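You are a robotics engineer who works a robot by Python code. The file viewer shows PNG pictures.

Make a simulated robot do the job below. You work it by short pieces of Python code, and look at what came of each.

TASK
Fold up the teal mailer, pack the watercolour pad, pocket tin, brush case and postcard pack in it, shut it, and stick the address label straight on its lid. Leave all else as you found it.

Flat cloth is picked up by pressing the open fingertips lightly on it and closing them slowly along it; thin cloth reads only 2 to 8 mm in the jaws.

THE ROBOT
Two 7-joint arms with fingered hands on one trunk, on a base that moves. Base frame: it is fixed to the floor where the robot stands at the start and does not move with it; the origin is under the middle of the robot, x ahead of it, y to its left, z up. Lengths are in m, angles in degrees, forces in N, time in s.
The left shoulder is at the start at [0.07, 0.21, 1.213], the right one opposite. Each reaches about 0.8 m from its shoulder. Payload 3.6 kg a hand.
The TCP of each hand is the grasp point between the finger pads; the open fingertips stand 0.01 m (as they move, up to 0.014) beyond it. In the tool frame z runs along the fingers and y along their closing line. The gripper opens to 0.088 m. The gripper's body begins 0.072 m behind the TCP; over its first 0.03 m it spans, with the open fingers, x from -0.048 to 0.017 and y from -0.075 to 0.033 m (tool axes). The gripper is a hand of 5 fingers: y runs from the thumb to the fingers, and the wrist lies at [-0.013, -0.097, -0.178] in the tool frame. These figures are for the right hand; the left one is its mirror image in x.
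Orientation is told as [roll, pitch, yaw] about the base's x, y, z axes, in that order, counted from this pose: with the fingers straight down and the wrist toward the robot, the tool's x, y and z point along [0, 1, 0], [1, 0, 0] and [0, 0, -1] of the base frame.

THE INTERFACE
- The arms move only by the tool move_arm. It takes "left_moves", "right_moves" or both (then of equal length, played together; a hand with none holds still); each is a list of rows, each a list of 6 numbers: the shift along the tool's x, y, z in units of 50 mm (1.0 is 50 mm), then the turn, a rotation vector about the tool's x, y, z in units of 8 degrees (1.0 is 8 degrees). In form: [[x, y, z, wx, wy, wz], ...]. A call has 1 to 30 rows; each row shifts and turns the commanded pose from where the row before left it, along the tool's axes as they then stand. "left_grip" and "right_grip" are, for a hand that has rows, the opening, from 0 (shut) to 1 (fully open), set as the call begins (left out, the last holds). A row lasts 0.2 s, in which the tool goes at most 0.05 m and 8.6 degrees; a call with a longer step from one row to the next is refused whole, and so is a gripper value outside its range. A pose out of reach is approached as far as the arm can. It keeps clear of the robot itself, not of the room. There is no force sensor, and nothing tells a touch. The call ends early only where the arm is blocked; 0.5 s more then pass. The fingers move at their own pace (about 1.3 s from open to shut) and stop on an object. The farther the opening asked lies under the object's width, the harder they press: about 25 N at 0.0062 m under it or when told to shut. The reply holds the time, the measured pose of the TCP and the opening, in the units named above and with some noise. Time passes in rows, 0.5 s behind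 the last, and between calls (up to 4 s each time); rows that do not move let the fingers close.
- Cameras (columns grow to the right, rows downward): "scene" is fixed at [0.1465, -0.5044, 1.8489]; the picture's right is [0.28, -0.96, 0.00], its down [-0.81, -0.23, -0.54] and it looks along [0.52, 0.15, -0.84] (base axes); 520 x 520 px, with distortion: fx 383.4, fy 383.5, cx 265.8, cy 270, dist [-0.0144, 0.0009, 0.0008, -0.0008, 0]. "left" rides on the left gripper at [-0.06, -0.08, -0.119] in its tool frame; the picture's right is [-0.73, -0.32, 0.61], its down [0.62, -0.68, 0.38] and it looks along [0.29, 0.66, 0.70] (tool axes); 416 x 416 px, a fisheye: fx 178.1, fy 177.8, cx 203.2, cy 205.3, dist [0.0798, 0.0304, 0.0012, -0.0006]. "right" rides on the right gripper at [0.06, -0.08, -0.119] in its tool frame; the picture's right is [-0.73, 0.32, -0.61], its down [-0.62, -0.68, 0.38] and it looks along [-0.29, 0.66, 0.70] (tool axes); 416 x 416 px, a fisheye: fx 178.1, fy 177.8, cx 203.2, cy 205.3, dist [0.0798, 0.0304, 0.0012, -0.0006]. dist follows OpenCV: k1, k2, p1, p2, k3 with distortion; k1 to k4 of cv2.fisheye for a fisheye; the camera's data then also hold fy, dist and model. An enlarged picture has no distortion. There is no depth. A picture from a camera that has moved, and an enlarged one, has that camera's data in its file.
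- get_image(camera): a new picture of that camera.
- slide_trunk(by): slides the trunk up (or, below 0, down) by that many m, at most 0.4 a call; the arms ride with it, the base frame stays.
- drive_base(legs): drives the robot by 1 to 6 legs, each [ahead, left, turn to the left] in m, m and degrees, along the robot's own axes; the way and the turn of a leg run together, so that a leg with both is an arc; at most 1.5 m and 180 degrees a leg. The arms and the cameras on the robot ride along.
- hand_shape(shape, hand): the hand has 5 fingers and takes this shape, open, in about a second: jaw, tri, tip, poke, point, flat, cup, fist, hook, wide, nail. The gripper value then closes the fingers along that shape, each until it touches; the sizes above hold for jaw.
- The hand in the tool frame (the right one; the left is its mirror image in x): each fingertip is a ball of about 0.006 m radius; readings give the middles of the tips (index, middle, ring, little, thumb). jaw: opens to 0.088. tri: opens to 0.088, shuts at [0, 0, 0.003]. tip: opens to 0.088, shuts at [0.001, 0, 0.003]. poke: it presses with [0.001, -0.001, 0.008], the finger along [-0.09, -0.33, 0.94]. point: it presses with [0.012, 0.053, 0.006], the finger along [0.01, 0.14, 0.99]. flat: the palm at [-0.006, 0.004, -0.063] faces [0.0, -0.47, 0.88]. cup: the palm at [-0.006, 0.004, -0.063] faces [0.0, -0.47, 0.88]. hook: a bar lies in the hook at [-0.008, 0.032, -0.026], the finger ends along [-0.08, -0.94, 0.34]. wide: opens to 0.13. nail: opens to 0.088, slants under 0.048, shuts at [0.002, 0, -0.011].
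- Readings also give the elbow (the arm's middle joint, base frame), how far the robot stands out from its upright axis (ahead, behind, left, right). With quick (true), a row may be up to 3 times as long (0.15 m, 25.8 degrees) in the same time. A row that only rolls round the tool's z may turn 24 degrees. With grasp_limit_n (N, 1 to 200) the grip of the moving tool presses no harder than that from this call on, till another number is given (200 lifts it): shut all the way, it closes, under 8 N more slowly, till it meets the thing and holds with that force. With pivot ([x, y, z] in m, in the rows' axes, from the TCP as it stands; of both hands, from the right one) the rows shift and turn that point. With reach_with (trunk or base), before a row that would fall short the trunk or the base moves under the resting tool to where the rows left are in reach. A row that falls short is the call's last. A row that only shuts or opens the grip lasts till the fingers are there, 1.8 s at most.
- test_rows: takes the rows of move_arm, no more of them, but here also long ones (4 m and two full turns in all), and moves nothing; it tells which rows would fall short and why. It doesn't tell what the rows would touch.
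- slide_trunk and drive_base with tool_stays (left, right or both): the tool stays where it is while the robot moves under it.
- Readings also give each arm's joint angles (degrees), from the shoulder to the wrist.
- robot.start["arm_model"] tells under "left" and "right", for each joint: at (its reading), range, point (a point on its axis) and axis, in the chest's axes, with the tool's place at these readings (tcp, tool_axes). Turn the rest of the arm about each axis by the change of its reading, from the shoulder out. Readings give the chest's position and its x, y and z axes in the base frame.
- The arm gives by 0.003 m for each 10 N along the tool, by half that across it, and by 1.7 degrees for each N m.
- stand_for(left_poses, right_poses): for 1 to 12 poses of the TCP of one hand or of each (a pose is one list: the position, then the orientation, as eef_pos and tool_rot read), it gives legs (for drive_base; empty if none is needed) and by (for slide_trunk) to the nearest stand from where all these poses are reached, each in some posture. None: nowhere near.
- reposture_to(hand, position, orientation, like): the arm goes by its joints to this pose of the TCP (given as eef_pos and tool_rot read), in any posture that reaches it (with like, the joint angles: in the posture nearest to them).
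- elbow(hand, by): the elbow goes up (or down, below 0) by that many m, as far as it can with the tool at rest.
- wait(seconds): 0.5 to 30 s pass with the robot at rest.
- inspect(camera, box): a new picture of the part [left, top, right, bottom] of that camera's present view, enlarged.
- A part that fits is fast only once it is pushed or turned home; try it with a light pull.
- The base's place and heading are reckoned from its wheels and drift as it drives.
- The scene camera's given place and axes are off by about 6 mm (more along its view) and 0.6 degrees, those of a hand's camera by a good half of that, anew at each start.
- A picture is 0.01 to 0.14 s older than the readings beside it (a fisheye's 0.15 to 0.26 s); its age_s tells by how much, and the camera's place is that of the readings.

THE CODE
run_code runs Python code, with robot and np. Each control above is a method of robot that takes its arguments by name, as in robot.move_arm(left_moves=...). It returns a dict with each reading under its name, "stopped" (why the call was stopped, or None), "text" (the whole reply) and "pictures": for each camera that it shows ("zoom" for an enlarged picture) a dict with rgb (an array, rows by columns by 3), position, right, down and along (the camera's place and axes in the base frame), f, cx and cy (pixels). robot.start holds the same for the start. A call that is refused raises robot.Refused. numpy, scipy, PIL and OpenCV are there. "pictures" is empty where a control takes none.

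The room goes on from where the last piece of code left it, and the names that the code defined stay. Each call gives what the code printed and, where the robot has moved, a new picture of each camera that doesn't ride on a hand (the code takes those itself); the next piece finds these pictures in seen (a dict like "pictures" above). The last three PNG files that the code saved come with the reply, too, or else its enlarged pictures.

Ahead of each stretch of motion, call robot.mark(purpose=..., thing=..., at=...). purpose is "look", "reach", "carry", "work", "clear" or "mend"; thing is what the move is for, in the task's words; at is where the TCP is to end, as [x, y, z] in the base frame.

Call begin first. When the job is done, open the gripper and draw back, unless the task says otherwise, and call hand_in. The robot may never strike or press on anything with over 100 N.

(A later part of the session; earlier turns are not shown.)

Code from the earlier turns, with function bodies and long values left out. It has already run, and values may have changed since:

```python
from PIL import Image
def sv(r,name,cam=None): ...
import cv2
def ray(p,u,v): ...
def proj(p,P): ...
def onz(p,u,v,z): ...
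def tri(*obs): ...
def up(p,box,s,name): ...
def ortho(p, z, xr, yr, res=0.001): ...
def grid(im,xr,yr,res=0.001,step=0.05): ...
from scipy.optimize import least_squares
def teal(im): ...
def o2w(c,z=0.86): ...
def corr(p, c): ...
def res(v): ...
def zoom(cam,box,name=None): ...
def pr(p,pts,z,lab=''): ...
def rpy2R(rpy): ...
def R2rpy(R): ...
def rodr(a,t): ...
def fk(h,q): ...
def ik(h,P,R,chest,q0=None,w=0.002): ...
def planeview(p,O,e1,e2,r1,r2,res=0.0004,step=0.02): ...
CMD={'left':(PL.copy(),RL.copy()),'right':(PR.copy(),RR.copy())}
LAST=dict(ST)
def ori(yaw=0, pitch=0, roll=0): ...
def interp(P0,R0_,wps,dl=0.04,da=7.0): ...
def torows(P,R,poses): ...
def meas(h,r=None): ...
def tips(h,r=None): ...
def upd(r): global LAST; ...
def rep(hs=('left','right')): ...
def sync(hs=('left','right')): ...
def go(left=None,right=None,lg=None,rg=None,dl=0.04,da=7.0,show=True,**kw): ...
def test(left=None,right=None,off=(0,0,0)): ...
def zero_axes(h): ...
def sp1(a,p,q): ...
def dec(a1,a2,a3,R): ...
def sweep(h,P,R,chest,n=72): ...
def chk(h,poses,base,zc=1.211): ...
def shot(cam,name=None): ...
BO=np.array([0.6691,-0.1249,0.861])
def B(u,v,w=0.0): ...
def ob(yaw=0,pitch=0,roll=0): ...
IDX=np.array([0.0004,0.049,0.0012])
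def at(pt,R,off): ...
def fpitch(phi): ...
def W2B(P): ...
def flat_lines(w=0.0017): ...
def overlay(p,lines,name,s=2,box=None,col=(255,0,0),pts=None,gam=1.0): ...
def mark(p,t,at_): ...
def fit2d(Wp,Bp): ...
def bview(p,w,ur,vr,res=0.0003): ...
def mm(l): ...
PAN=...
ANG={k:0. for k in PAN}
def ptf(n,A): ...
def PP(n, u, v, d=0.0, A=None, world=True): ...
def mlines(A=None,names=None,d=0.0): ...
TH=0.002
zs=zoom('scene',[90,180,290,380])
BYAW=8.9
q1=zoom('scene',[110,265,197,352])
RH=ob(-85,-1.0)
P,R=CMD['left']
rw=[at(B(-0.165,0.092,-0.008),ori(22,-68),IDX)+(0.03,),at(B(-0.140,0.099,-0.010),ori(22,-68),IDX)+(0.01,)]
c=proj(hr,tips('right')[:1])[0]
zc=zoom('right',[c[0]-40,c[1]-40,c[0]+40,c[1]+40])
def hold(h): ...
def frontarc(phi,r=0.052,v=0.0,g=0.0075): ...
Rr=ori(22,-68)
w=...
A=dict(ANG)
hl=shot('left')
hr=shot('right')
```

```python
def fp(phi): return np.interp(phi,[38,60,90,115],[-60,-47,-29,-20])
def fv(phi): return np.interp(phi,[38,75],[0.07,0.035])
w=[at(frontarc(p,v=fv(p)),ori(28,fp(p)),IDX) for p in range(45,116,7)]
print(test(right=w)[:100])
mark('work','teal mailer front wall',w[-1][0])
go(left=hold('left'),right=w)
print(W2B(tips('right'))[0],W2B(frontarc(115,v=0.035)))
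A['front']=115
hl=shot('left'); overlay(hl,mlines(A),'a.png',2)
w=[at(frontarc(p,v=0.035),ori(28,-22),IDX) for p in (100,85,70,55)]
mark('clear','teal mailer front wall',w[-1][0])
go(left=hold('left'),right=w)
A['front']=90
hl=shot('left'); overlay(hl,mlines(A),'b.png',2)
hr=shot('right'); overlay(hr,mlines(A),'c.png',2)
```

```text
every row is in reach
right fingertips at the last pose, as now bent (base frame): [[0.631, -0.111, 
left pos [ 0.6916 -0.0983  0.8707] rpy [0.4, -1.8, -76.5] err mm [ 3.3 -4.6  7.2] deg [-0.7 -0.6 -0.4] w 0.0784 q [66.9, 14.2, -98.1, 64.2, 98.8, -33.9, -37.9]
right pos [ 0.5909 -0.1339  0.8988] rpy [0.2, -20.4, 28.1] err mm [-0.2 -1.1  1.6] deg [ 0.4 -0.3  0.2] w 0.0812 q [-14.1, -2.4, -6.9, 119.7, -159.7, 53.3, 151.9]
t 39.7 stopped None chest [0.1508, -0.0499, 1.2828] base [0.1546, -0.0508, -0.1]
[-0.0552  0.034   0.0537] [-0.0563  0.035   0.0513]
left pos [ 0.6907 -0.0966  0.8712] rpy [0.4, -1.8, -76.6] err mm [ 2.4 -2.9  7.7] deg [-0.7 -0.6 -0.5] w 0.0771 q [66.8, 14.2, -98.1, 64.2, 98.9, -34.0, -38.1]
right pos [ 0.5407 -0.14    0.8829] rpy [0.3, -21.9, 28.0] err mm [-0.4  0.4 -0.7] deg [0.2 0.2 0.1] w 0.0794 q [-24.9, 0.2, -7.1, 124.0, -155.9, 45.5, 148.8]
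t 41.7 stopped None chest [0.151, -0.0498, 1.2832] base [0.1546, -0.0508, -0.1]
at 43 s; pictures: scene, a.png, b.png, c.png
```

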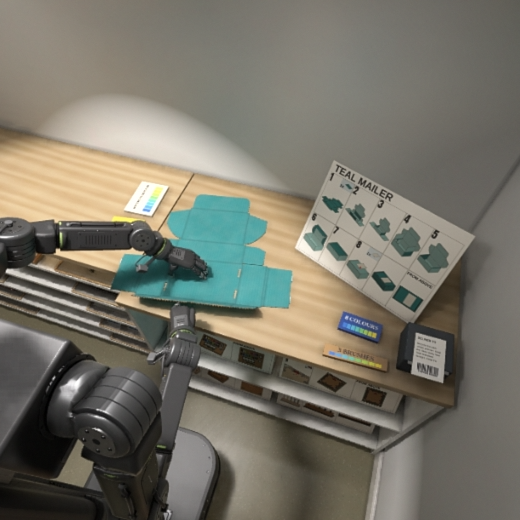

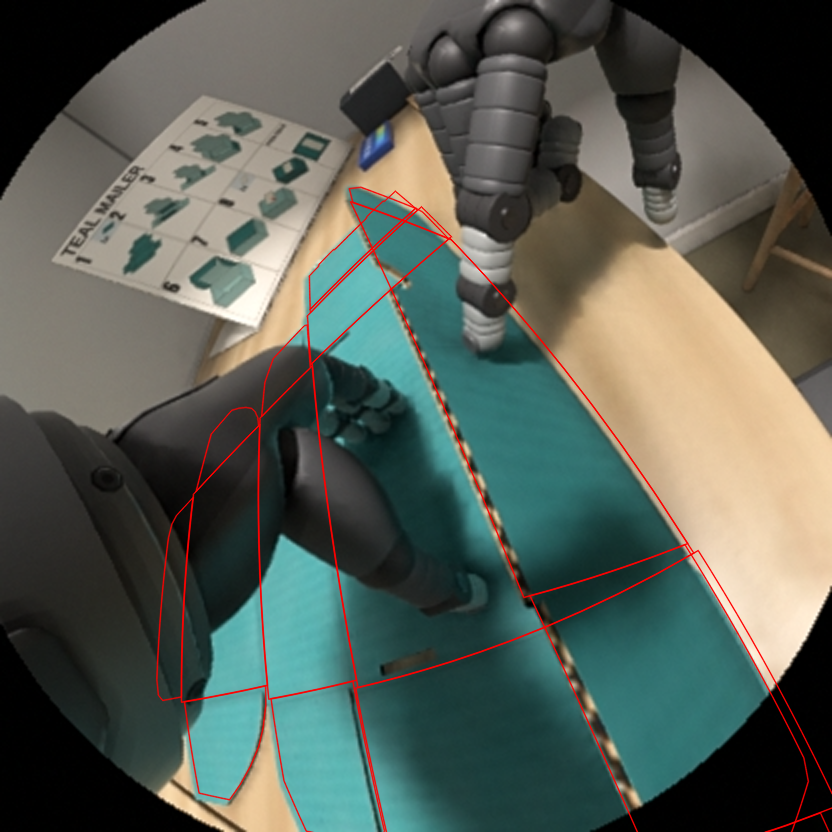

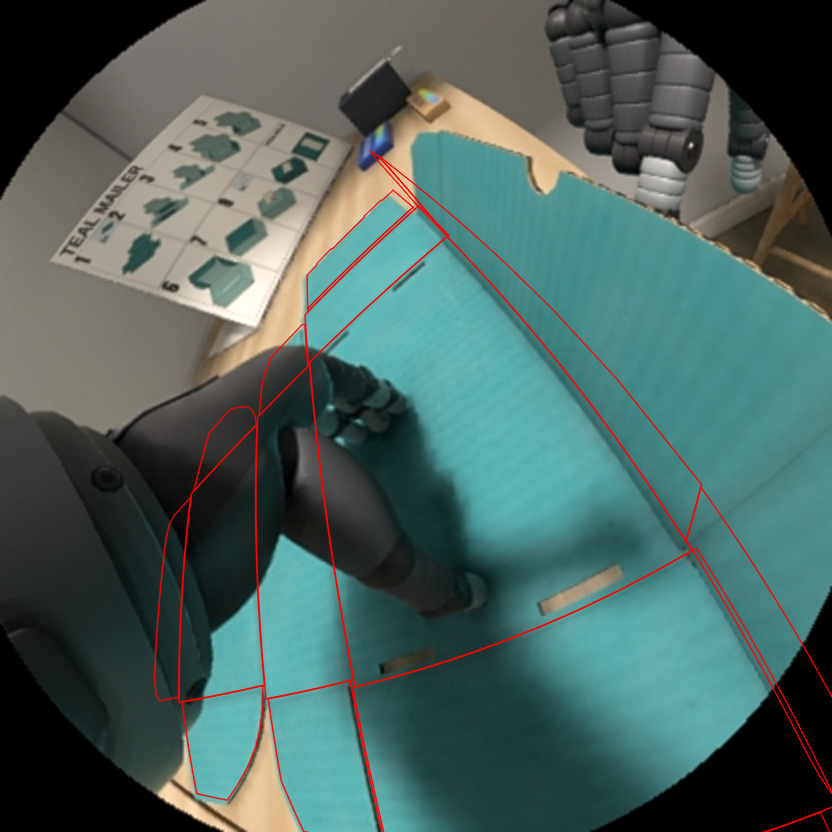

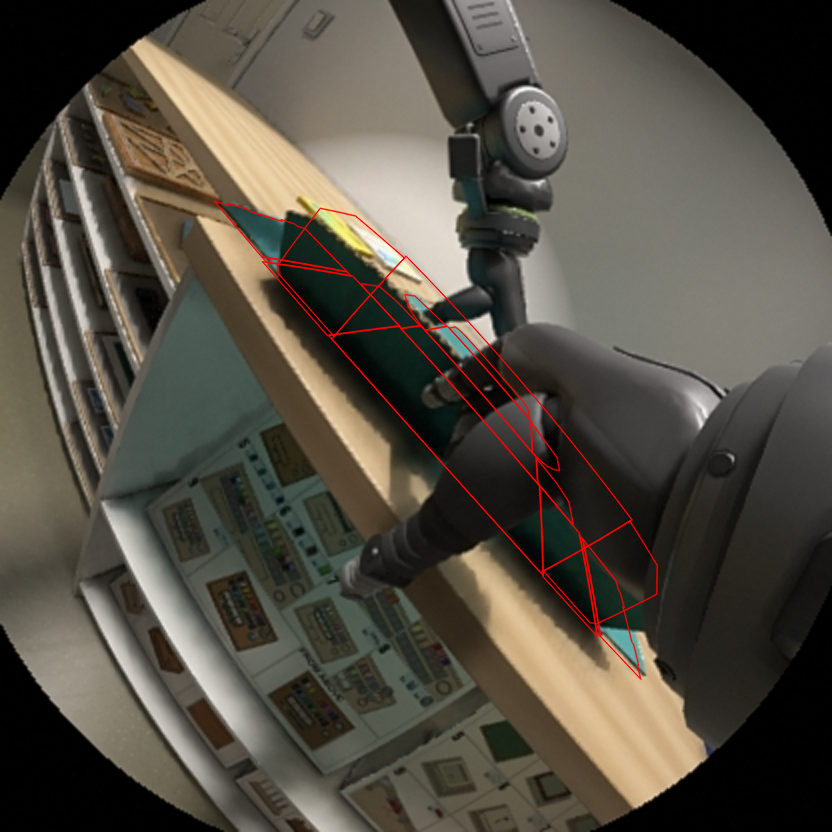

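```python
def fitang(obs,names,A=None,pose=False,sig=1.0):
    # obs: list of (cam,(px,py),panel,(u,v) in mm,d)
    global BYAW
    A=dict(A or ANG); o0=BO.copy(); y0=BYAW
    def f(x):
        global BYAW
        for i,n in enumerate(names): A[n]=x[i]
        if pose: BO[:2]=o0[:2]+x[-3:-1]/1000; BYAW=y0+x[-1]
        return np.concatenate([proj(o[0],PP(o[2],o[3][0]/1000,o[3][1]/1000,o[4] if len(o)>4 else 0,A))[0]-np.array(o[1]) for o in obs])
    x0=np.r_[[A[n] for n in names],np.zeros(3 if pose else 0)]
    r=least_squares(f,x0); e=f(r.x)
    print({n:round(A[n],1) for n in names},BO,round(BYAW,2),'res',np.round(e,1))
    return A
print(W2B(tips('right'))[0])
for a in (55,60,65):
    A['front']=a; print(a,(proj(hl,[PP('front',-0.145,s*0.01,0,A) for s in (-1,1)]+[PP('feR',-0.1405,-0.153,0,A)])+0.5)*2)
c=proj(hr,tips('right')[:1])[0]
zc=zoom('right',[c[0]-40,c[1]-40,c[0]+40,c[1]+40]); overlay(zc,[],'c.png',2,gam=0.4)
zs=zoom('scene',[125,250,275,400]); A['front']=60; overlay(zs,mlines(A),'a.png',2)
```

```text
[-0.1101  0.0348  0.0361]
55 [[536.2847 150.2601]
 [567.9354 161.423 ]
 [424.982  125.9354]]
60 [[520.9132 151.4488]
 [551.3002 162.5349]
 [416.5445 127.1375]]
65 [[505.0845 154.4291]
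 [533.9436 165.6635]
 [408.1648 129.1881]]
at 46 s; pictures: c.png, a.png
```

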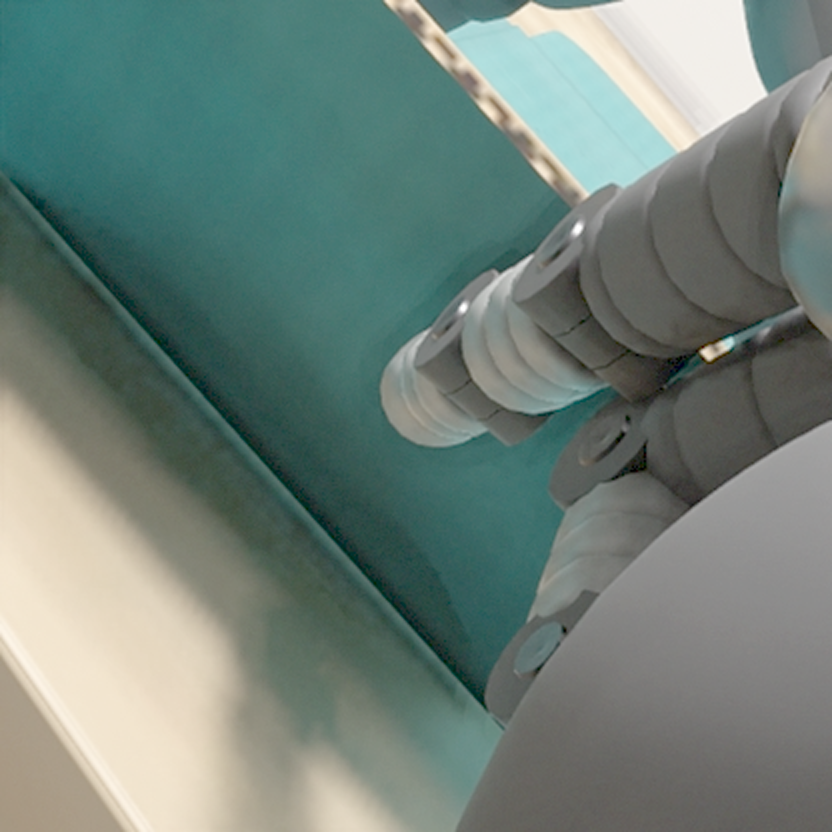

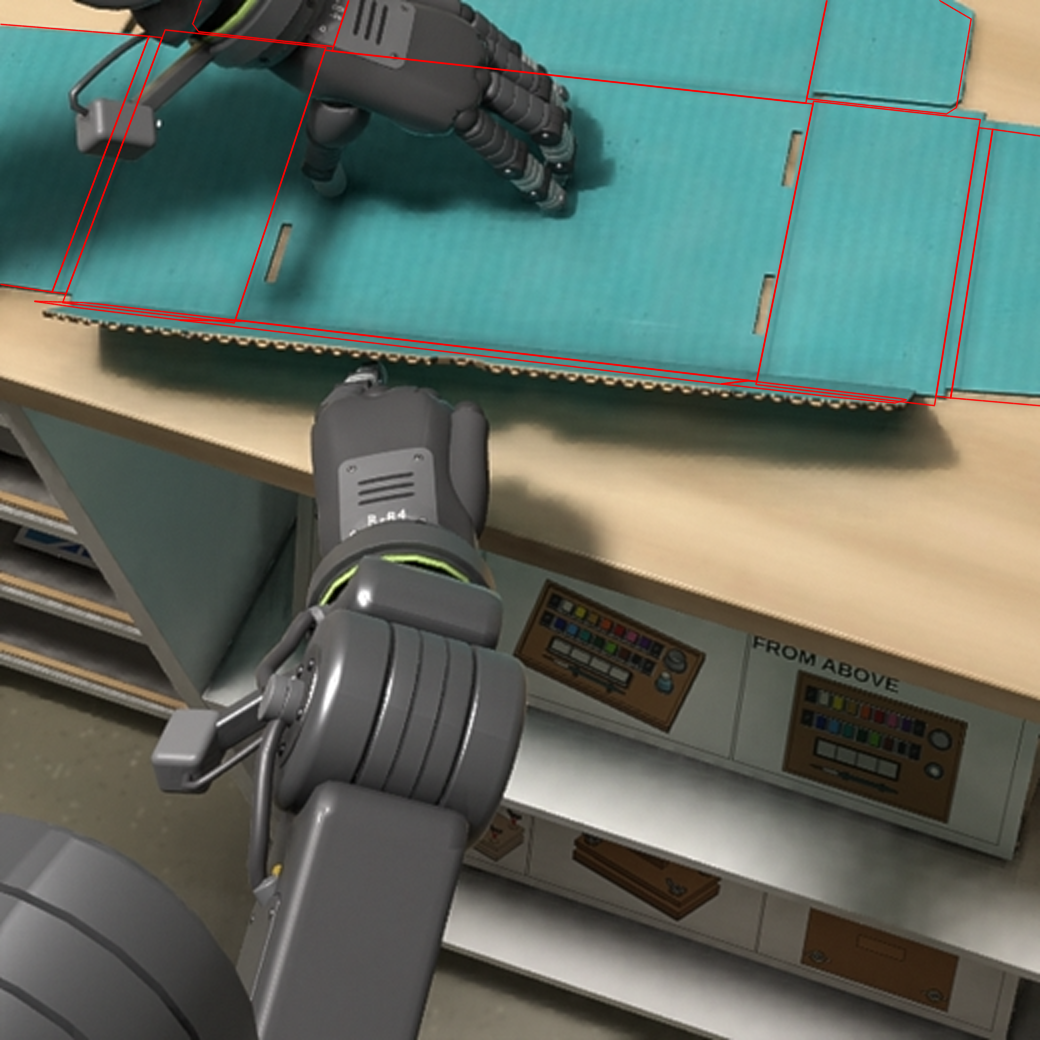

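```python
w=[at(B(-0.135,0.035,0.022),ori(28,-26),IDX),at(B(-0.152,0.035,0.016),ori(28,-30),IDX)]
mark('clear','teal mailer front wall',w[-1][0])
go(left=hold('left'),right=w,dl=0.015)
hl=shot('left'); A['front']=45; overlay(hl,mlines(A),'b.png',2)
for a in range(20,60,5):
    A['front']=a; print(a,((proj(hl,[PP('front',-0.145,s*0.01,0,A) for s in (-1,1)])+0.5)*2).ravel())
```

```text
left pos [ 0.6905 -0.0966  0.8715] rpy [0.4, -1.8, -76.6] err mm [ 2.2 -2.9  8. ] deg [-0.7 -0.6 -0.5] w 0.078 q [66.9, 14.3, -98.1, 64.3, 98.9, -34.0, -38.0]
right pos [ 0.4988 -0.1476  0.8535] rpy [-0.1, -30.1, 27.9] err mm [-0.8 -1.6 -0.5] deg [-0.  -0.1 -0.2] w 0.0819 q [-34.3, 10.6, -11.0, 119.6, -142.0, 21.2, 140.9]
t 47.8 stopped None chest [0.1507, -0.05, 1.283] base [0.1546, -0.0508, -0.1]
20 [616.9071 183.5012 650.0092 198.433 ]
25 [608.8554 175.4534 642.3603 189.7154]
30 [599.5511 168.2778 633.2904 181.8679]
35 [589.014  162.1316 622.7898 175.0692]
40 [577.2909 157.1742 610.877  169.5055]
45 [564.4594 153.5614 597.6048 165.3644]
50 [550.6311 151.4388 583.0661 162.8273]
55 [535.9534 150.934  567.3984 162.0603]
at 48 s; pictures: scene, b.png
```

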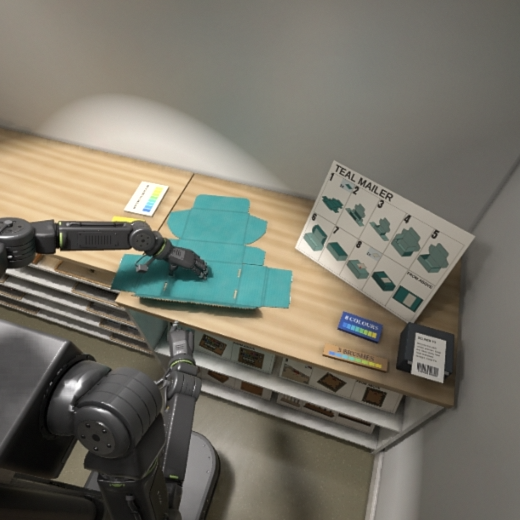

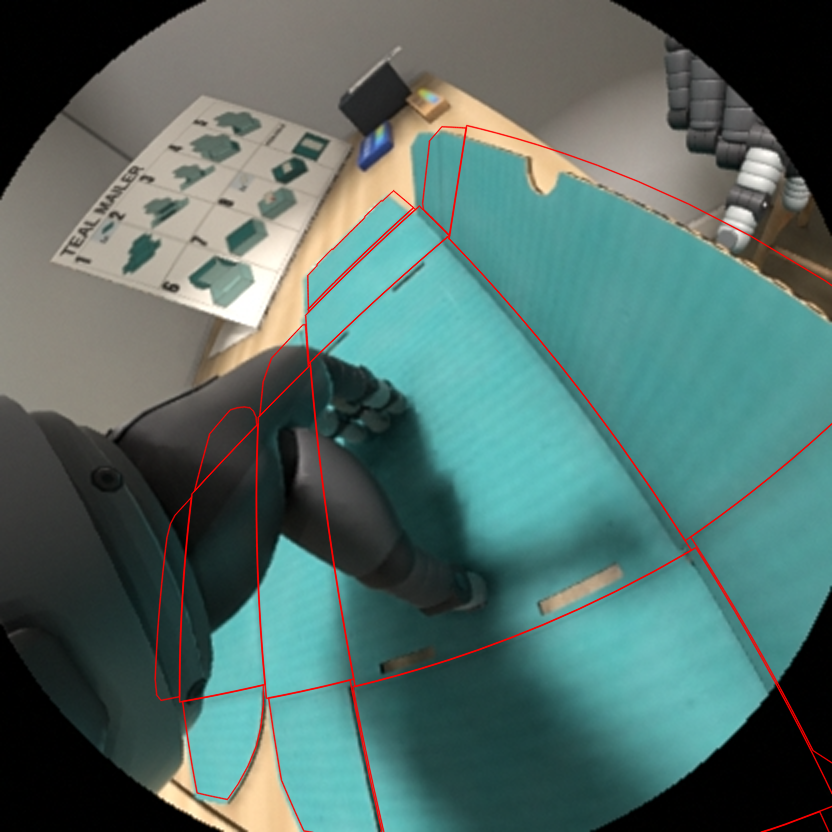

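```python
BO[:2]+=[0.001,0.0]
P,R=CMD['left']; RH=ob(-85,-1.0)
mark('work','teal mailer front wall',frontarc(155,v=-0.02))
go(left=[(P+[0,0,0.014],R),(B(0.032,0.035,0.016),RH,0.02),(B(0.032,0.035,0.0025),RH,0.008)],right=[at(frontarc(50,r=0.055,v=0.02),ori(28,-30),IDX)+(0.01,)])
def fp(phi): return np.interp(phi,[50,100,155],[-30,-25,-22])
def fv(phi): return np.interp(phi,[50,110,150],[0.02,0.02,-0.03])
w=[at(frontarc(p,r=0.055,v=fv(p)),ori(28,fp(p)),IDX) for p in list(range(60,151,10))+[155]]
print(test(right=w)[:100])
go(left=hold('left'),right=w)
print(W2B(tips('right'))[0],W2B(frontarc(155,r=0.055,v=-0.03)))
A['front']=155
hl=shot('left'); overlay(hl,mlines(A),'a.png',2)
w=[at(frontarc(p,r=0.055,v=-0.03),ori(28,-24),IDX) for p in (140,120,100,80,65)]
mark('clear','teal mailer front wall',w[-1][0])
go(left=hold('left'),right=w)
A['front']=90
hl=shot('left'); overlay(hl,mlines(A),'b.png',2)
for a in range(65,105,5):
    A['front']=a; print(a,((proj(hl,[PP('front',-0.145,s*0.01,0,A) for s in (-1,1)])+0.5)*2).ravel())
```

```text
left pos [ 0.7233 -0.0988  0.8698] rpy [0.2, -1.5, -76.5] err mm [ 3.1 -1.8  5.8] deg [-0.4 -0.3 -0.4] w 0.0852 q [65.1, 8.5, -92.3, 50.8, 103.7, -39.5, -48.9]
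right pos [ 0.5436 -0.1573  0.8751] rpy [-0.1, -30.0, 28.0] err mm [ 1.7 -2.6 -1.3] deg [-0.1 -0.  -0.1] w 0.0819 q [-27.1, 9.1, -8.0, 120.0, -143.6, 29.7, 144.8]
t 50.2 stopped None chest [0.1513, -0.0503, 1.2825] base [0.1546, -0.0508, -0.1]
every row is in reach
right fingertips at the last pose, as now bent (base frame): [[0.674, -0.17, 0
left pos [ 0.7203 -0.0976  0.8707] rpy [0.4, -1.6, -76.3] err mm [ 0.1 -0.6  6.7] deg [-0.5 -0.5 -0.2] w 0.0803 q [64.8, 8.1, -92.2, 50.0, 103.8, -39.5, -49.4]
right pos [ 0.6296 -0.1887  0.8861] rpy [0.4, -21.3, 27.9] err mm [-4.2  3.2 10.8] deg [0.  0.8 0. ] w 0.0882 q [-7.1, 7.5, -2.9, 110.3, -146.8, 49.6, 150.6]
t 53.5 stopped None chest [0.1483, -0.0471, 1.2837] base [0.1545, -0.0507, -0.1]
[-0.0266 -0.025   0.0431] [-0.0248 -0.03    0.031 ]
left pos [ 0.7231 -0.0994  0.8724] rpy [0.1, -1.7, -76.4] err mm [ 2.9 -2.4  8.4] deg [-0.7 -0.3 -0.3] w 0.0761 q [64.9, 8.5, -92.2, 50.7, 103.9, -39.5, -49.2]
right pos [ 0.559  -0.2049  0.8909] rpy [0.0, -23.7, 28.0] err mm [ 0.4 -1.5  0.6] deg [-0.1  0.3  0. ] w 0.0826 q [-22.5, 11.2, -0.5, 122.4, -142.2, 43.8, 148.4]
t 55.7 stopped None chest [0.1525, -0.049, 1.284] base [0.1546, -0.0508, -0.1]
65 [580.0951 114.0151 619.117  122.2986]
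70 [564.561  117.4669 602.3744 125.8197]
75 [548.7506 122.8652 585.0808 131.5622]
80 [532.9201 130.1901 567.5244 139.5289]
85 [517.34   139.3661 550.0229 149.6511]
90 [502.2838 150.2612 532.9098 161.7848]
95 [488.0156 162.6895 516.518  175.7117]
100 [474.7782 176.4184 501.1621 191.1473]
at 56 s; pictures: scene, a.png, b.png
```

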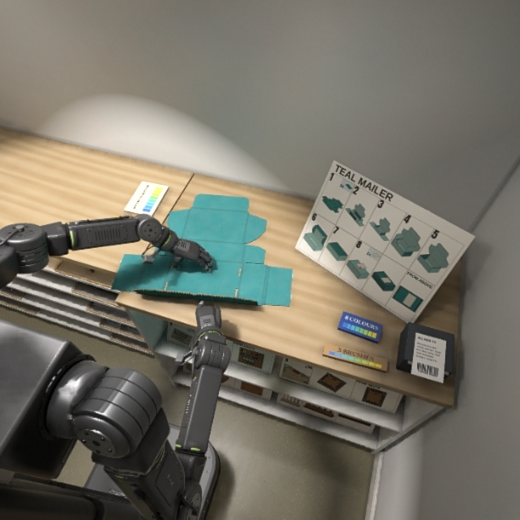

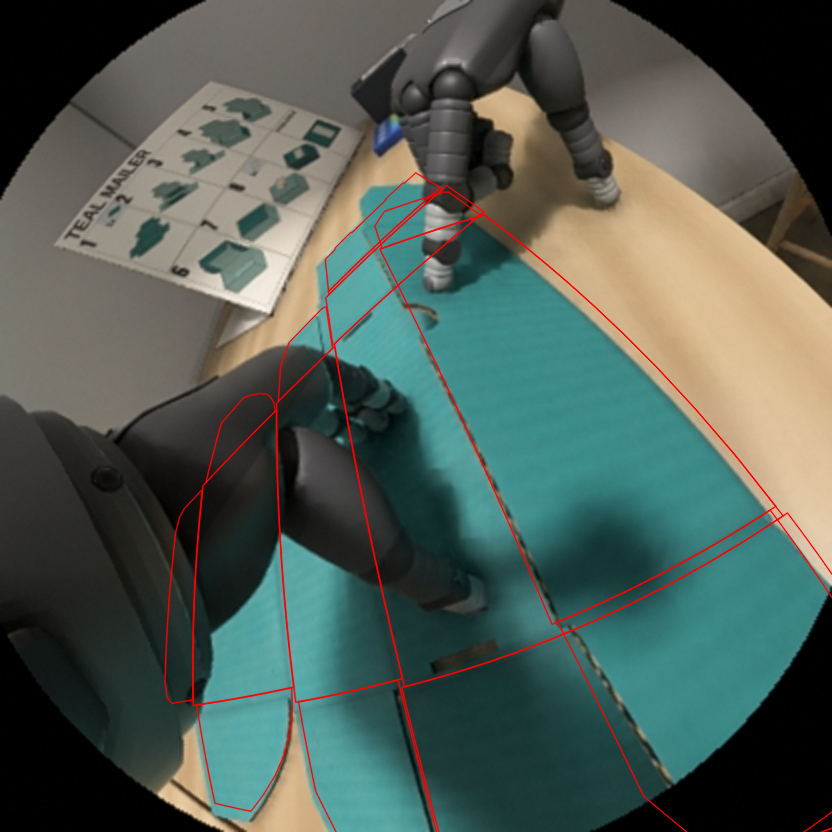

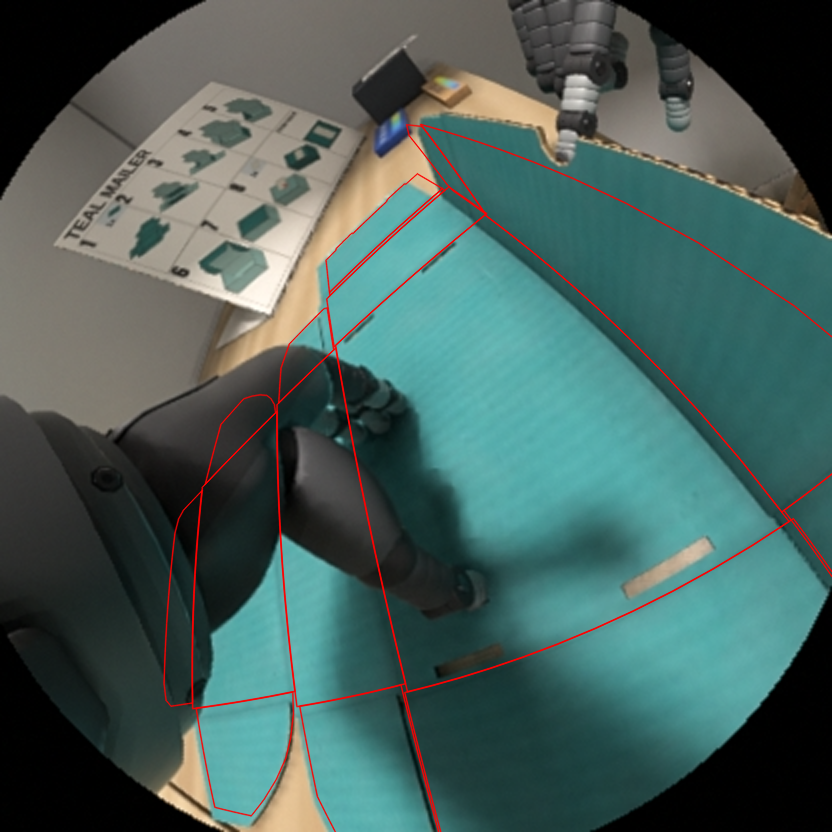

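```python
from scipy import ndimage as ndi
def masks(p):
    im=np.asarray(p['rgb']).astype(np.float32)+2
    r,g,b=im[...,0],im[...,1],im[...,2]
    t=((g+b)/2-r)/((g+b)/2)
    t=cv2.GaussianBlur(t,(0,0),0.7)
    tl=(t>0.2)&(g>b*0.85)&(g<b*1.35)
    wood=(r>b*1.25)
    tl=ndi.binary_opening(tl,iterations=1)
    return tl,wood
def dense(n,A,step=0.006):
    poly=np.r_[PAN[n][3],PAN[n][3][:1]]; out=[]
    for a,b in zip(poly[:-1],poly[1:]):
        k=max(1,int(np.linalg.norm(b-a)/step)); out.append(a+(b-a)*(np.arange(k)/k)[:,None])
    return np.concatenate(out)
DN={n:dense(n,ANG) for n in PAN}
def pw(n,A):
    R,t=ptf(n,A); q=np.c_[DN[n],np.zeros(len(DN[n]))]@R.T+t+[0,0,TH/2]
    c,s=np.cos(np.radians(BYAW)),np.sin(np.radians(BYAW))
    return q@np.array([[c,s,0],[-s,c,0],[0,0,1]])+BO
def autofit(ps,names,pose=True,A=None,rng=(12,6,3),woodonly=False,commit=True):
    global BYAW
    A=dict(A or ANG); D=[]; oo=BO.copy(); yy=BYAW
    for p in ps:
        tl,wood=masks(p); sd=ndi.distance_transform_edt(~tl)-ndi.distance_transform_edt(tl); sd=sd-0.5*np.sign(sd)
        D.append((cv2.GaussianBlur(sd.astype(np.float32),(0,0),0.8),ndi.distance_transform_edt(~wood)))
    for lim in rng:
        sel=[]
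        for p,(sd,wd) in zip(ps,D):
            uv={n:proj(p,pw(n,A)) for n in PAN}; M=np.zeros(sd.shape,np.uint8)
            for n in PAN: cv2.fillPoly(M,[np.round(np.clip(uv[n],-3000,3000)*8).astype(np.int32)],1,shift=3)
            M=ndi.binary_closing(M,iterations=2); dm=ndi.distance_transform_edt(M); s={}
            for n in PAN:
                u=uv[n]; ok=(u>4).all(1)&(u<sd.shape[0]-5).all(1); ui=np.clip(np.round(u).astype(int),0,sd.shape[0]-1)
                ok&=(dm[ui[:,1],ui[:,0]]<=1.5)&(np.abs(sd[ui[:,1],ui[:,0]])<lim)
                if woodonly: ok&=wd[ui[:,1],ui[:,0]]<lim+3
                s[n]=ok
            sel.append(s)
        o0=BO.copy(); y0=BYAW
        def f(x):
            global BYAW
            for i,n in enumerate(names): A[n]=x[i]
            if pose: BO[:2]=o0[:2]+x[-3:-1]/1000; BYAW=y0+x[-1]
            Wp={n:pw(n,A) for n in PAN}; out=[]
            for p,(sd,wd),s in zip(ps,D,sel):
                u=proj(p,np.concatenate([Wp[n][s[n]] for n in PAN])); out.append(ndi.map_coordinates(sd,[u[:,1],u[:,0]],order=1,mode='nearest'))
            return np.concatenate(out+[0.02*(x-x0)])
        x0=np.r_[[A[n] for n in names],np.zeros(3 if pose else 0)]
        r=least_squares(lambda d:f(x0+d-10),np.full(len(x0),10.),loss='cauchy',f_scale=max(1,lim/4),diff_step=0.01); e=f(x0+r.x-10)
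    print({n:round(float(A[n]),1) for n in names},BO,round(BYAW,2),'n',len(e),'med %.2f'%np.median(np.abs(e)))
    if commit: ANG.update(A)
    return A
ANG['front']=76
zs=zoom('scene',[100,170,300,370])
autofit([zs],['front']); overlay(zs,mlines(),'a.png',2)
autofit([hl],['front'],pose=False,commit=False)
hr=shot('right'); autofit([hr],['front'],pose=False,commit=False);  overlay(hr,mlines(),'b.png',2)
```

```text
{'front': 65.5} [ 0.6986 -0.139   0.8615] 10.29 n 325 med 0.43
{'front': 75.9} [ 0.6986 -0.139   0.8615] 10.29 n 148 med 0.68
{'front': 71.9} [ 0.6986 -0.139   0.8615] 10.29 n 133 med 1.38
at 60 s; pictures: a.png, b.png
```

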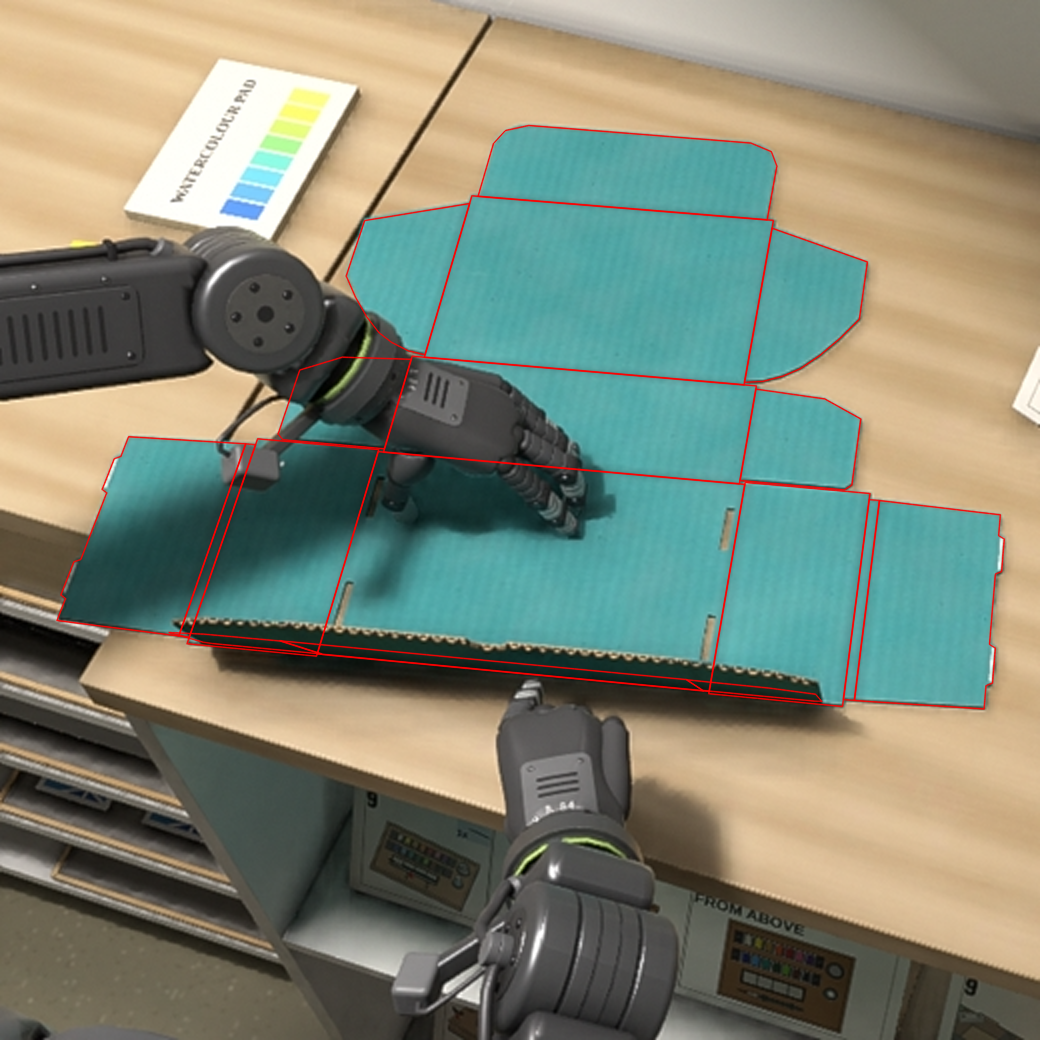

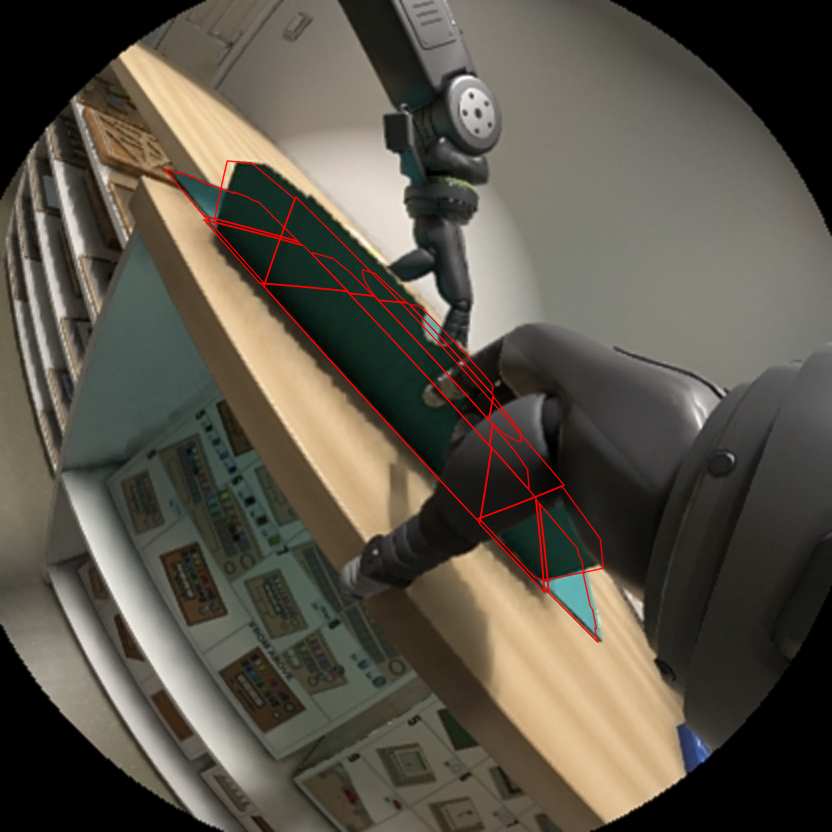

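```python
ANG['front']=76
Rp=ob(0,-14); Pp=PP('front',-0.0715-0.053,-0.088)
P,R=CMD['left']; Pr,Rr=CMD['right']
mark('reach','teal mailer front wall',Pp)
rw=[(Pr+[-0.015,0,0.035],ob(10,-20),0.02),(Pp-Rp[:,2]*0.045,Rp,0.02),(Pp,Rp,0.015)]
print(test(right=rw)[:100])
go(left=[(P+[0,0,0.03],R,0.015),(B(0.0,0.06,0.125),ob(-60,-8),0.02)],right=rw[:2],rg=0.4,lg=0.0)
print(np.array(LAST['right_fingertips']),np.array(LAST['left_fingertips']))
hl=shot('left'); c=proj(hl,[meas('right')[0]])[0]; print(c)
zc=zoom('left',[c[0]-45,c[1]-45,c[0]+45,c[1]+45]); overlay(zc,mlines(names=['front']),'c.png',2,gam=0.7,pts=tips('right'))
zd=zoom('right',[150,160,270,280]); overlay(zd,mlines(names=['front']),'b.png',2,gam=0.7,pts=tips('right'))
```

```text
right hand would fall short: row 2, 3 (row 2: joint 5, 7 at its end (1 is at the shoulder); short by
left pos [ 0.6882 -0.0796  0.9872] rpy [0.2, -8.1, -49.9] err mm [0.4 0.3 0.7] deg [ 0.1 -0.2 -0.2] w 0.0009 q [81.0, 27.7, -102.3, 97.3, 51.7, -35.1, 39.2]
right pos [ 0.606  -0.2376  0.9516] rpy [0.5, -15.4, 12.9] err mm [-14.6   5.   -6. ] deg [ 0.8 -1.3  2.7] w 0.0361 q [-9.0, 7.3, 0.6, 128.8, -164.1, 67.6, 172.4]
t 63.6 stopped None chest [0.1539, -0.0495, 1.2837] base [0.1546, -0.0508, -0.1]
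[[ 0.0017  0.0227 -0.0111]
 [-0.0074 -0.003  -0.0401]
 [-0.0207 -0.0053 -0.0462]
 [-0.0309 -0.0068 -0.0522]
 [ 0.001  -0.0238 -0.0121]] [[-0.0052  0.0023  0.0027]
 [ 0.0081  0.0063  0.0042]
 [ 0.0234  0.009   0.0011]
 [ 0.0365  0.0104 -0.0102]
 [-0.0003 -0.0108  0.003 ]]
[314.8913 120.1331]
at 64 s; pictures: scene, c.png, b.png
```

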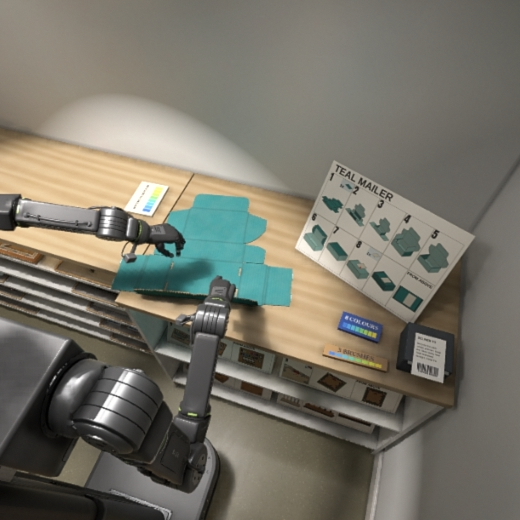

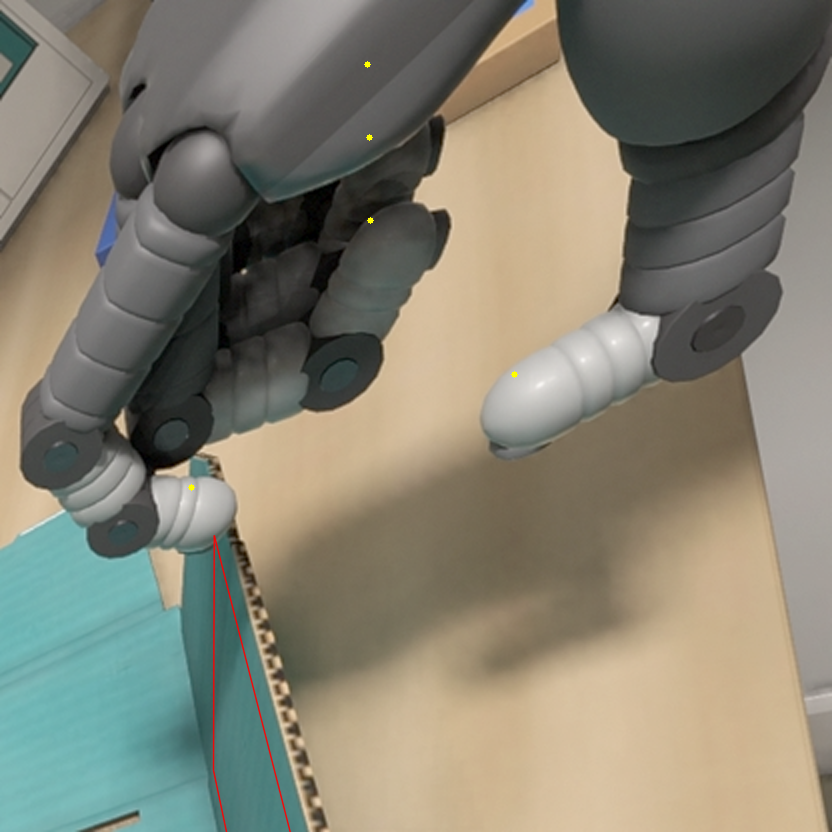

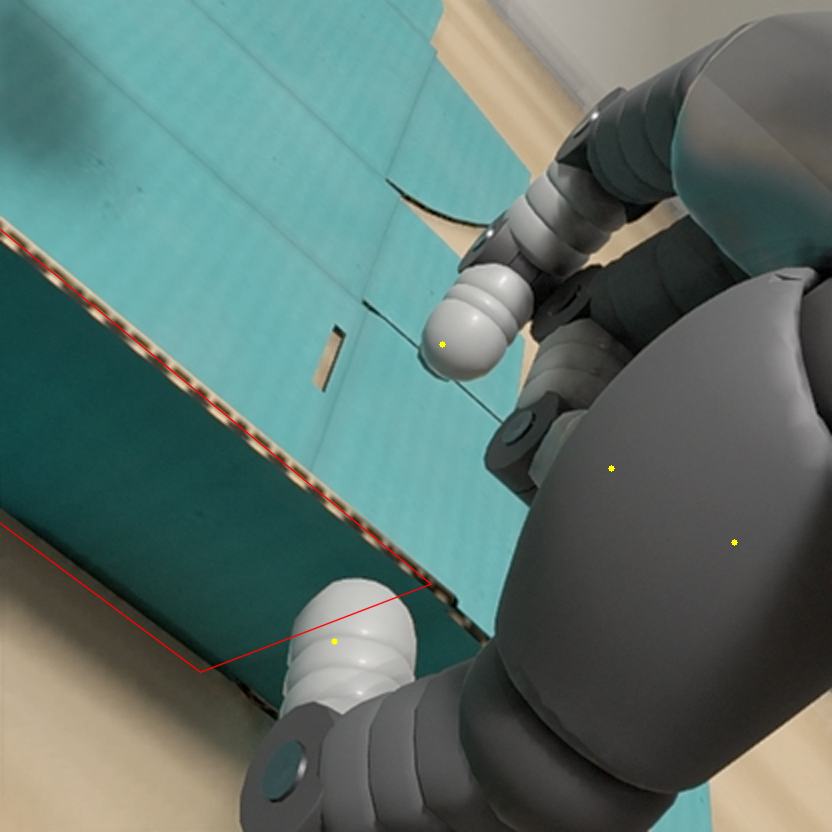

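```python
def chest(): return np.array(LAST['chest position'])
P,R=meas('right')
for x in sweep('right',P,R,chest(),n=36):
    if x[1][1]<95 and x[1][2]<60: print(round(x[0]),np.round(x[1]),np.round(x[2],2))
print(LAST['right_elbow'])
```

```text
2 [ 100.   53. -145.  128.   -8.  -53.  116.] [ 0.42 -0.49  1.29]
15 [  89.   60. -132.  128.   -4.  -52.  104.] [ 0.4  -0.51  1.26]
16 [  73.   64. -113.  128.   -1.  -52.   93.] [ 0.37 -0.52  1.23]
16 [ 52.  66. -89. 128.   2. -52.  81.] [ 0.34 -0.53  1.19]
16 [ 32.  64. -66. 128.   5. -52.  69.] [ 0.32 -0.52  1.16]
16 [ 17.  59. -47. 128.   8. -53.  58.] [ 0.29 -0.51  1.12]
16 [  6.  53. -34. 128.  11. -55.  47.] [ 0.27 -0.49  1.09]
16 [ -0.  45. -24. 128.  13. -57.  36.] [ 0.25 -0.47  1.06]
16 [ -4.  37. -17. 128.  15. -59.  25.] [ 0.23 -0.43  1.03]
16 [ -7.  28. -11. 128.  16. -61.  15.] [ 0.22 -0.4   1.01]
0 [  -7.   28.  -11.  128. -164.   61. -165.] [ 0.22 -0.4   1.01]
16 [ -8.  19.  -6. 128.  16. -64.   5.] [ 0.21 -0.36  0.99]
14 [ -9.  11.  -1. 128.  17. -67.  -4.] [ 0.2  -0.31  0.98]
12 [ -8.   2.   4. 128.  16. -69. -14.] [ 0.21 -0.27  0.98]
0 [  -8.    2.    4.  128. -164.   69.  166.] [ 0.21 -0.27  0.98]
9 [ -7.  -7.   9. 128.  15. -72. -23.] [ 0.21 -0.23  0.98]
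7 [ -6. -16.  14. 128.  14. -74. -33.] [ 0.22 -0.18  0.99]
[0.2019, -0.2983, 0.978]
at 64 s; pictures: none, as the robot has not moved
```

```python
def pick(h,P,R,ref,n=72):
    s=[x for x in sweep(h,P,R,chest(),n)]
    return min(s,key=lambda x:np.abs(x[1]-np.array(ref)).sum())
def swing(h,qt,n=7):
    q0=np.array(LAST[h+'_joint angles'])
    for t in np.linspace(0,1,n):
        p,R,pts=fk(h,q0+(qt-q0)*t); print(np.round(p+chest(),3),np.round(R2rpy(R)),'wr',np.round(pts[5]+chest(),2))
Pa=Pp-Rp[:,2]*0.045
b=pick('right',Pa,Rp,[17,59,-47,128,8,-53,58]); print(b); qt=b[1]
swing('right',qt)
```

```text
(np.float64(17.426312441913012), array([ 21.4408,  58.1949, -49.2919, 126.5737,  11.2824, -57.1013,
        58.1845]), array([ 0.3052, -0.5074,  1.1238]), array([ 0.488 , -0.2794,  1.1068]))
[ 0.604 -0.235  0.953] [  0. -16.  13.] wr [ 0.47 -0.28  1.1 ]
[ 0.626 -0.136  1.044] [ -4. -41.  42.] wr [ 0.48 -0.26  1.11]
[ 0.613 -0.088  1.127] [-12. -63.  60.] wr [ 0.49 -0.25  1.12]
[ 0.618 -0.092  1.173] [  2. -75.  45.] wr [ 0.49 -0.24  1.12]
[ 0.651 -0.123  1.153] [ 28. -68.  10.] wr [ 0.49 -0.25  1.12]
[ 0.669 -0.171  1.067] [ 17. -46.   7.] wr [ 0.49 -0.26  1.11]
[ 0.621 -0.243  0.958] [ -0. -14.  10.] wr [ 0.49 -0.28  1.11]
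at 64 s; pictures: none, as the robot has not moved
```

```python
sync(('right',))
mark('mend','teal mailer front wall',Pa)
go(left=[(np.array([0.68,0.06,1.0]),ori(-35,-10))])
def repo(h,P,R,q):
    r=upd(robot.reposture_to(hand=h,position=[float(x) for x in P],orientation=[float(x) for x in R2rpy(R)],like=[float(x) for x in q]))
    CMD[h]=(np.array(P),R); rep((h,)); return r
repo('right',Pa,Rp,qt)
def ok(**k):
    t=test(**k); good=t.startswith('every row')
    if not good: print('TEST:',t[:400])
    return good
mark('reach','teal mailer front wall',Pp)
if ok(right=[(Pp,Rp)]):
    go(right=[(Pp,Rp,0.015)])
    print(W2B(tips('right'))[[0,4]],W2B(PP('front',-0.0715-0.064,-0.088)))
zd=zoom('right',[150,160,270,280]); overlay(zd,mlines(names=['front']),'b.png',2,gam=0.7,pts=tips('right'))
```

```text
left pos [0.6821 0.0597 1.    ] rpy [0.1, -10.3, -35.2] err mm [ 2.1 -0.3  0. ] deg [-0.1 -0.3 -0.2] w 0.0001 q [77.3, 51.1, -98.3, 112.0, 40.9, -37.9, 48.4]
t 65.1 stopped None chest [0.1532, -0.0489, 1.2855] base [0.1546, -0.0508, -0.1]
right pos [ 0.6207 -0.2431  0.9575] rpy [0.2, -13.9, 10.1] err mm [ 0.1 -0.5 -0.1] deg [ 0.2  0.1 -0.1] w 0.0362 q [20.4, 57.9, -48.1, 127.6, 11.0, -57.9, 57.8]
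t 68.8 stopped None chest [0.1546, -0.049, 1.2829] base [0.1546, -0.0508, -0.1]
right pos [ 0.6302 -0.2399  0.9151] rpy [0.2, -13.9, 10.1] err mm [-1.1  0.7  1.2] deg [ 0.2  0.1 -0.1] w 0.0362 q [18.1, 53.3, -49.6, 119.7, 6.0, -52.6, 57.6]
t 70.2 stopped None chest [0.1547, -0.049, 1.2829] base [0.1546, -0.0508, -0.1]
[[-0.0659 -0.0855  0.0698]
 [-0.1113 -0.0861  0.0596]] [-0.087  -0.088   0.0631]
at 70 s; pictures: scene, b.png
```

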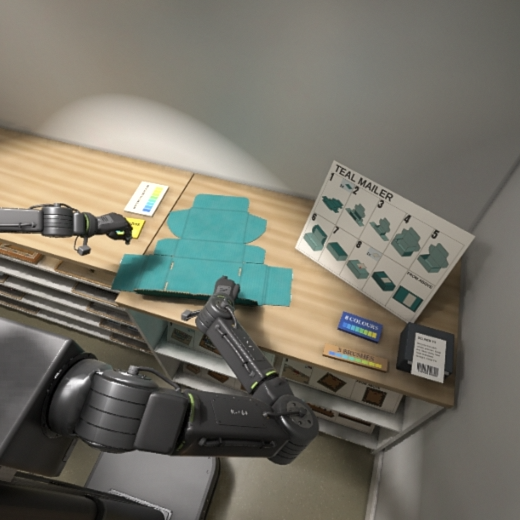

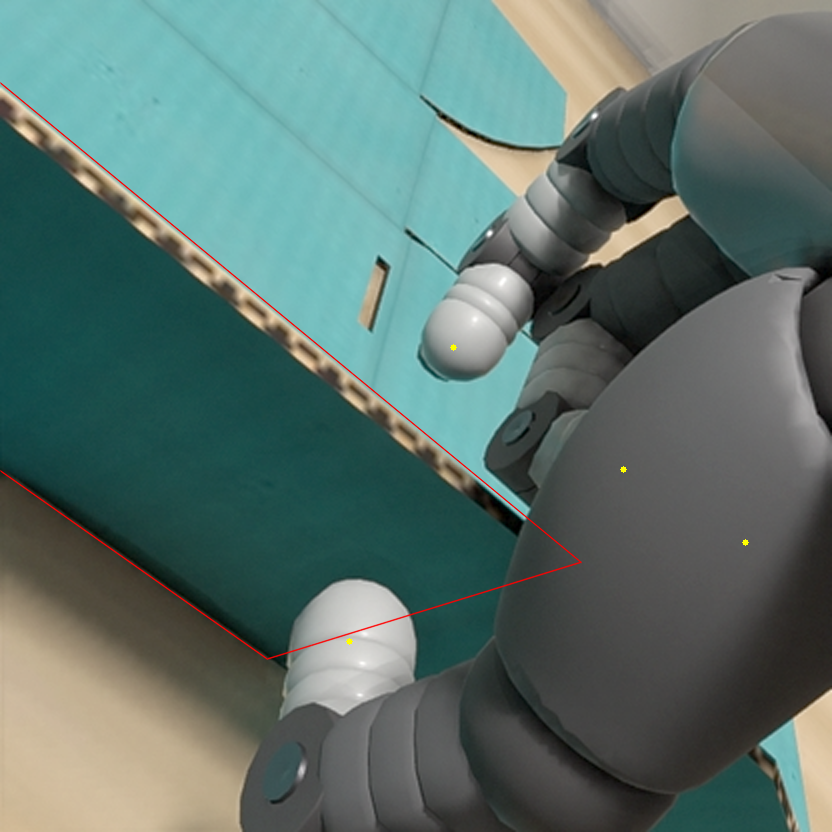

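```python
mark('work','teal mailer',Pp)
go(right=hold('right'),rg=0.0,grasp_limit_n=6)
print(np.array(LAST['right_fingertips'])[[0,4]])
BO[:2]=[0.631,-0.108]; BYAW=-7
Rp=ob(0,-14); Pp=PP('front',-0.0715-0.053,-0.088)
mark('carry','teal mailer',Pp)
if ok(right=[(Pp,Rp)]): go(right=[(Pp,Rp,0.015)])
zs=zoom('scene',[90,180,290,380])
autofit([zs],[],rng=(25,12,6,3)); overlay(zs,mlines(),'a.png',2)
```

```text
right pos [ 0.6302 -0.2398  0.9152] rpy [0.2, -14.0, 10.1] err mm [-1.1  0.8  1.3] deg [ 0.2  0.  -0.1] w 0.0003 q [18.1, 53.3, -49.5, 119.7, 5.9, -52.6, 57.6]
t 72.8 stopped None chest [0.1546, -0.0489, 1.2829] base [0.1546, -0.0508, -0.1]
[[ 0.0026  0.0032 -0.0105]
 [ 0.0019 -0.0101 -0.0117]]
right pos [ 0.5373 -0.1839  0.9144] rpy [0.2, -14.3, -7.2] err mm [0.7 1.2 0.5] deg [ 0.2 -0.3 -0.2] w 0.0003 q [-0.8, 35.8, -47.1, 132.9, -22.7, -80.3, 64.5]
t 75.7 stopped None chest [0.1541, -0.0491, 1.2829] base [0.1546, -0.0508, -0.1]
{} [ 0.6328 -0.1094  0.8615] -6.98 n 332 med 0.48
at 76 s; pictures: scene, a.png
```

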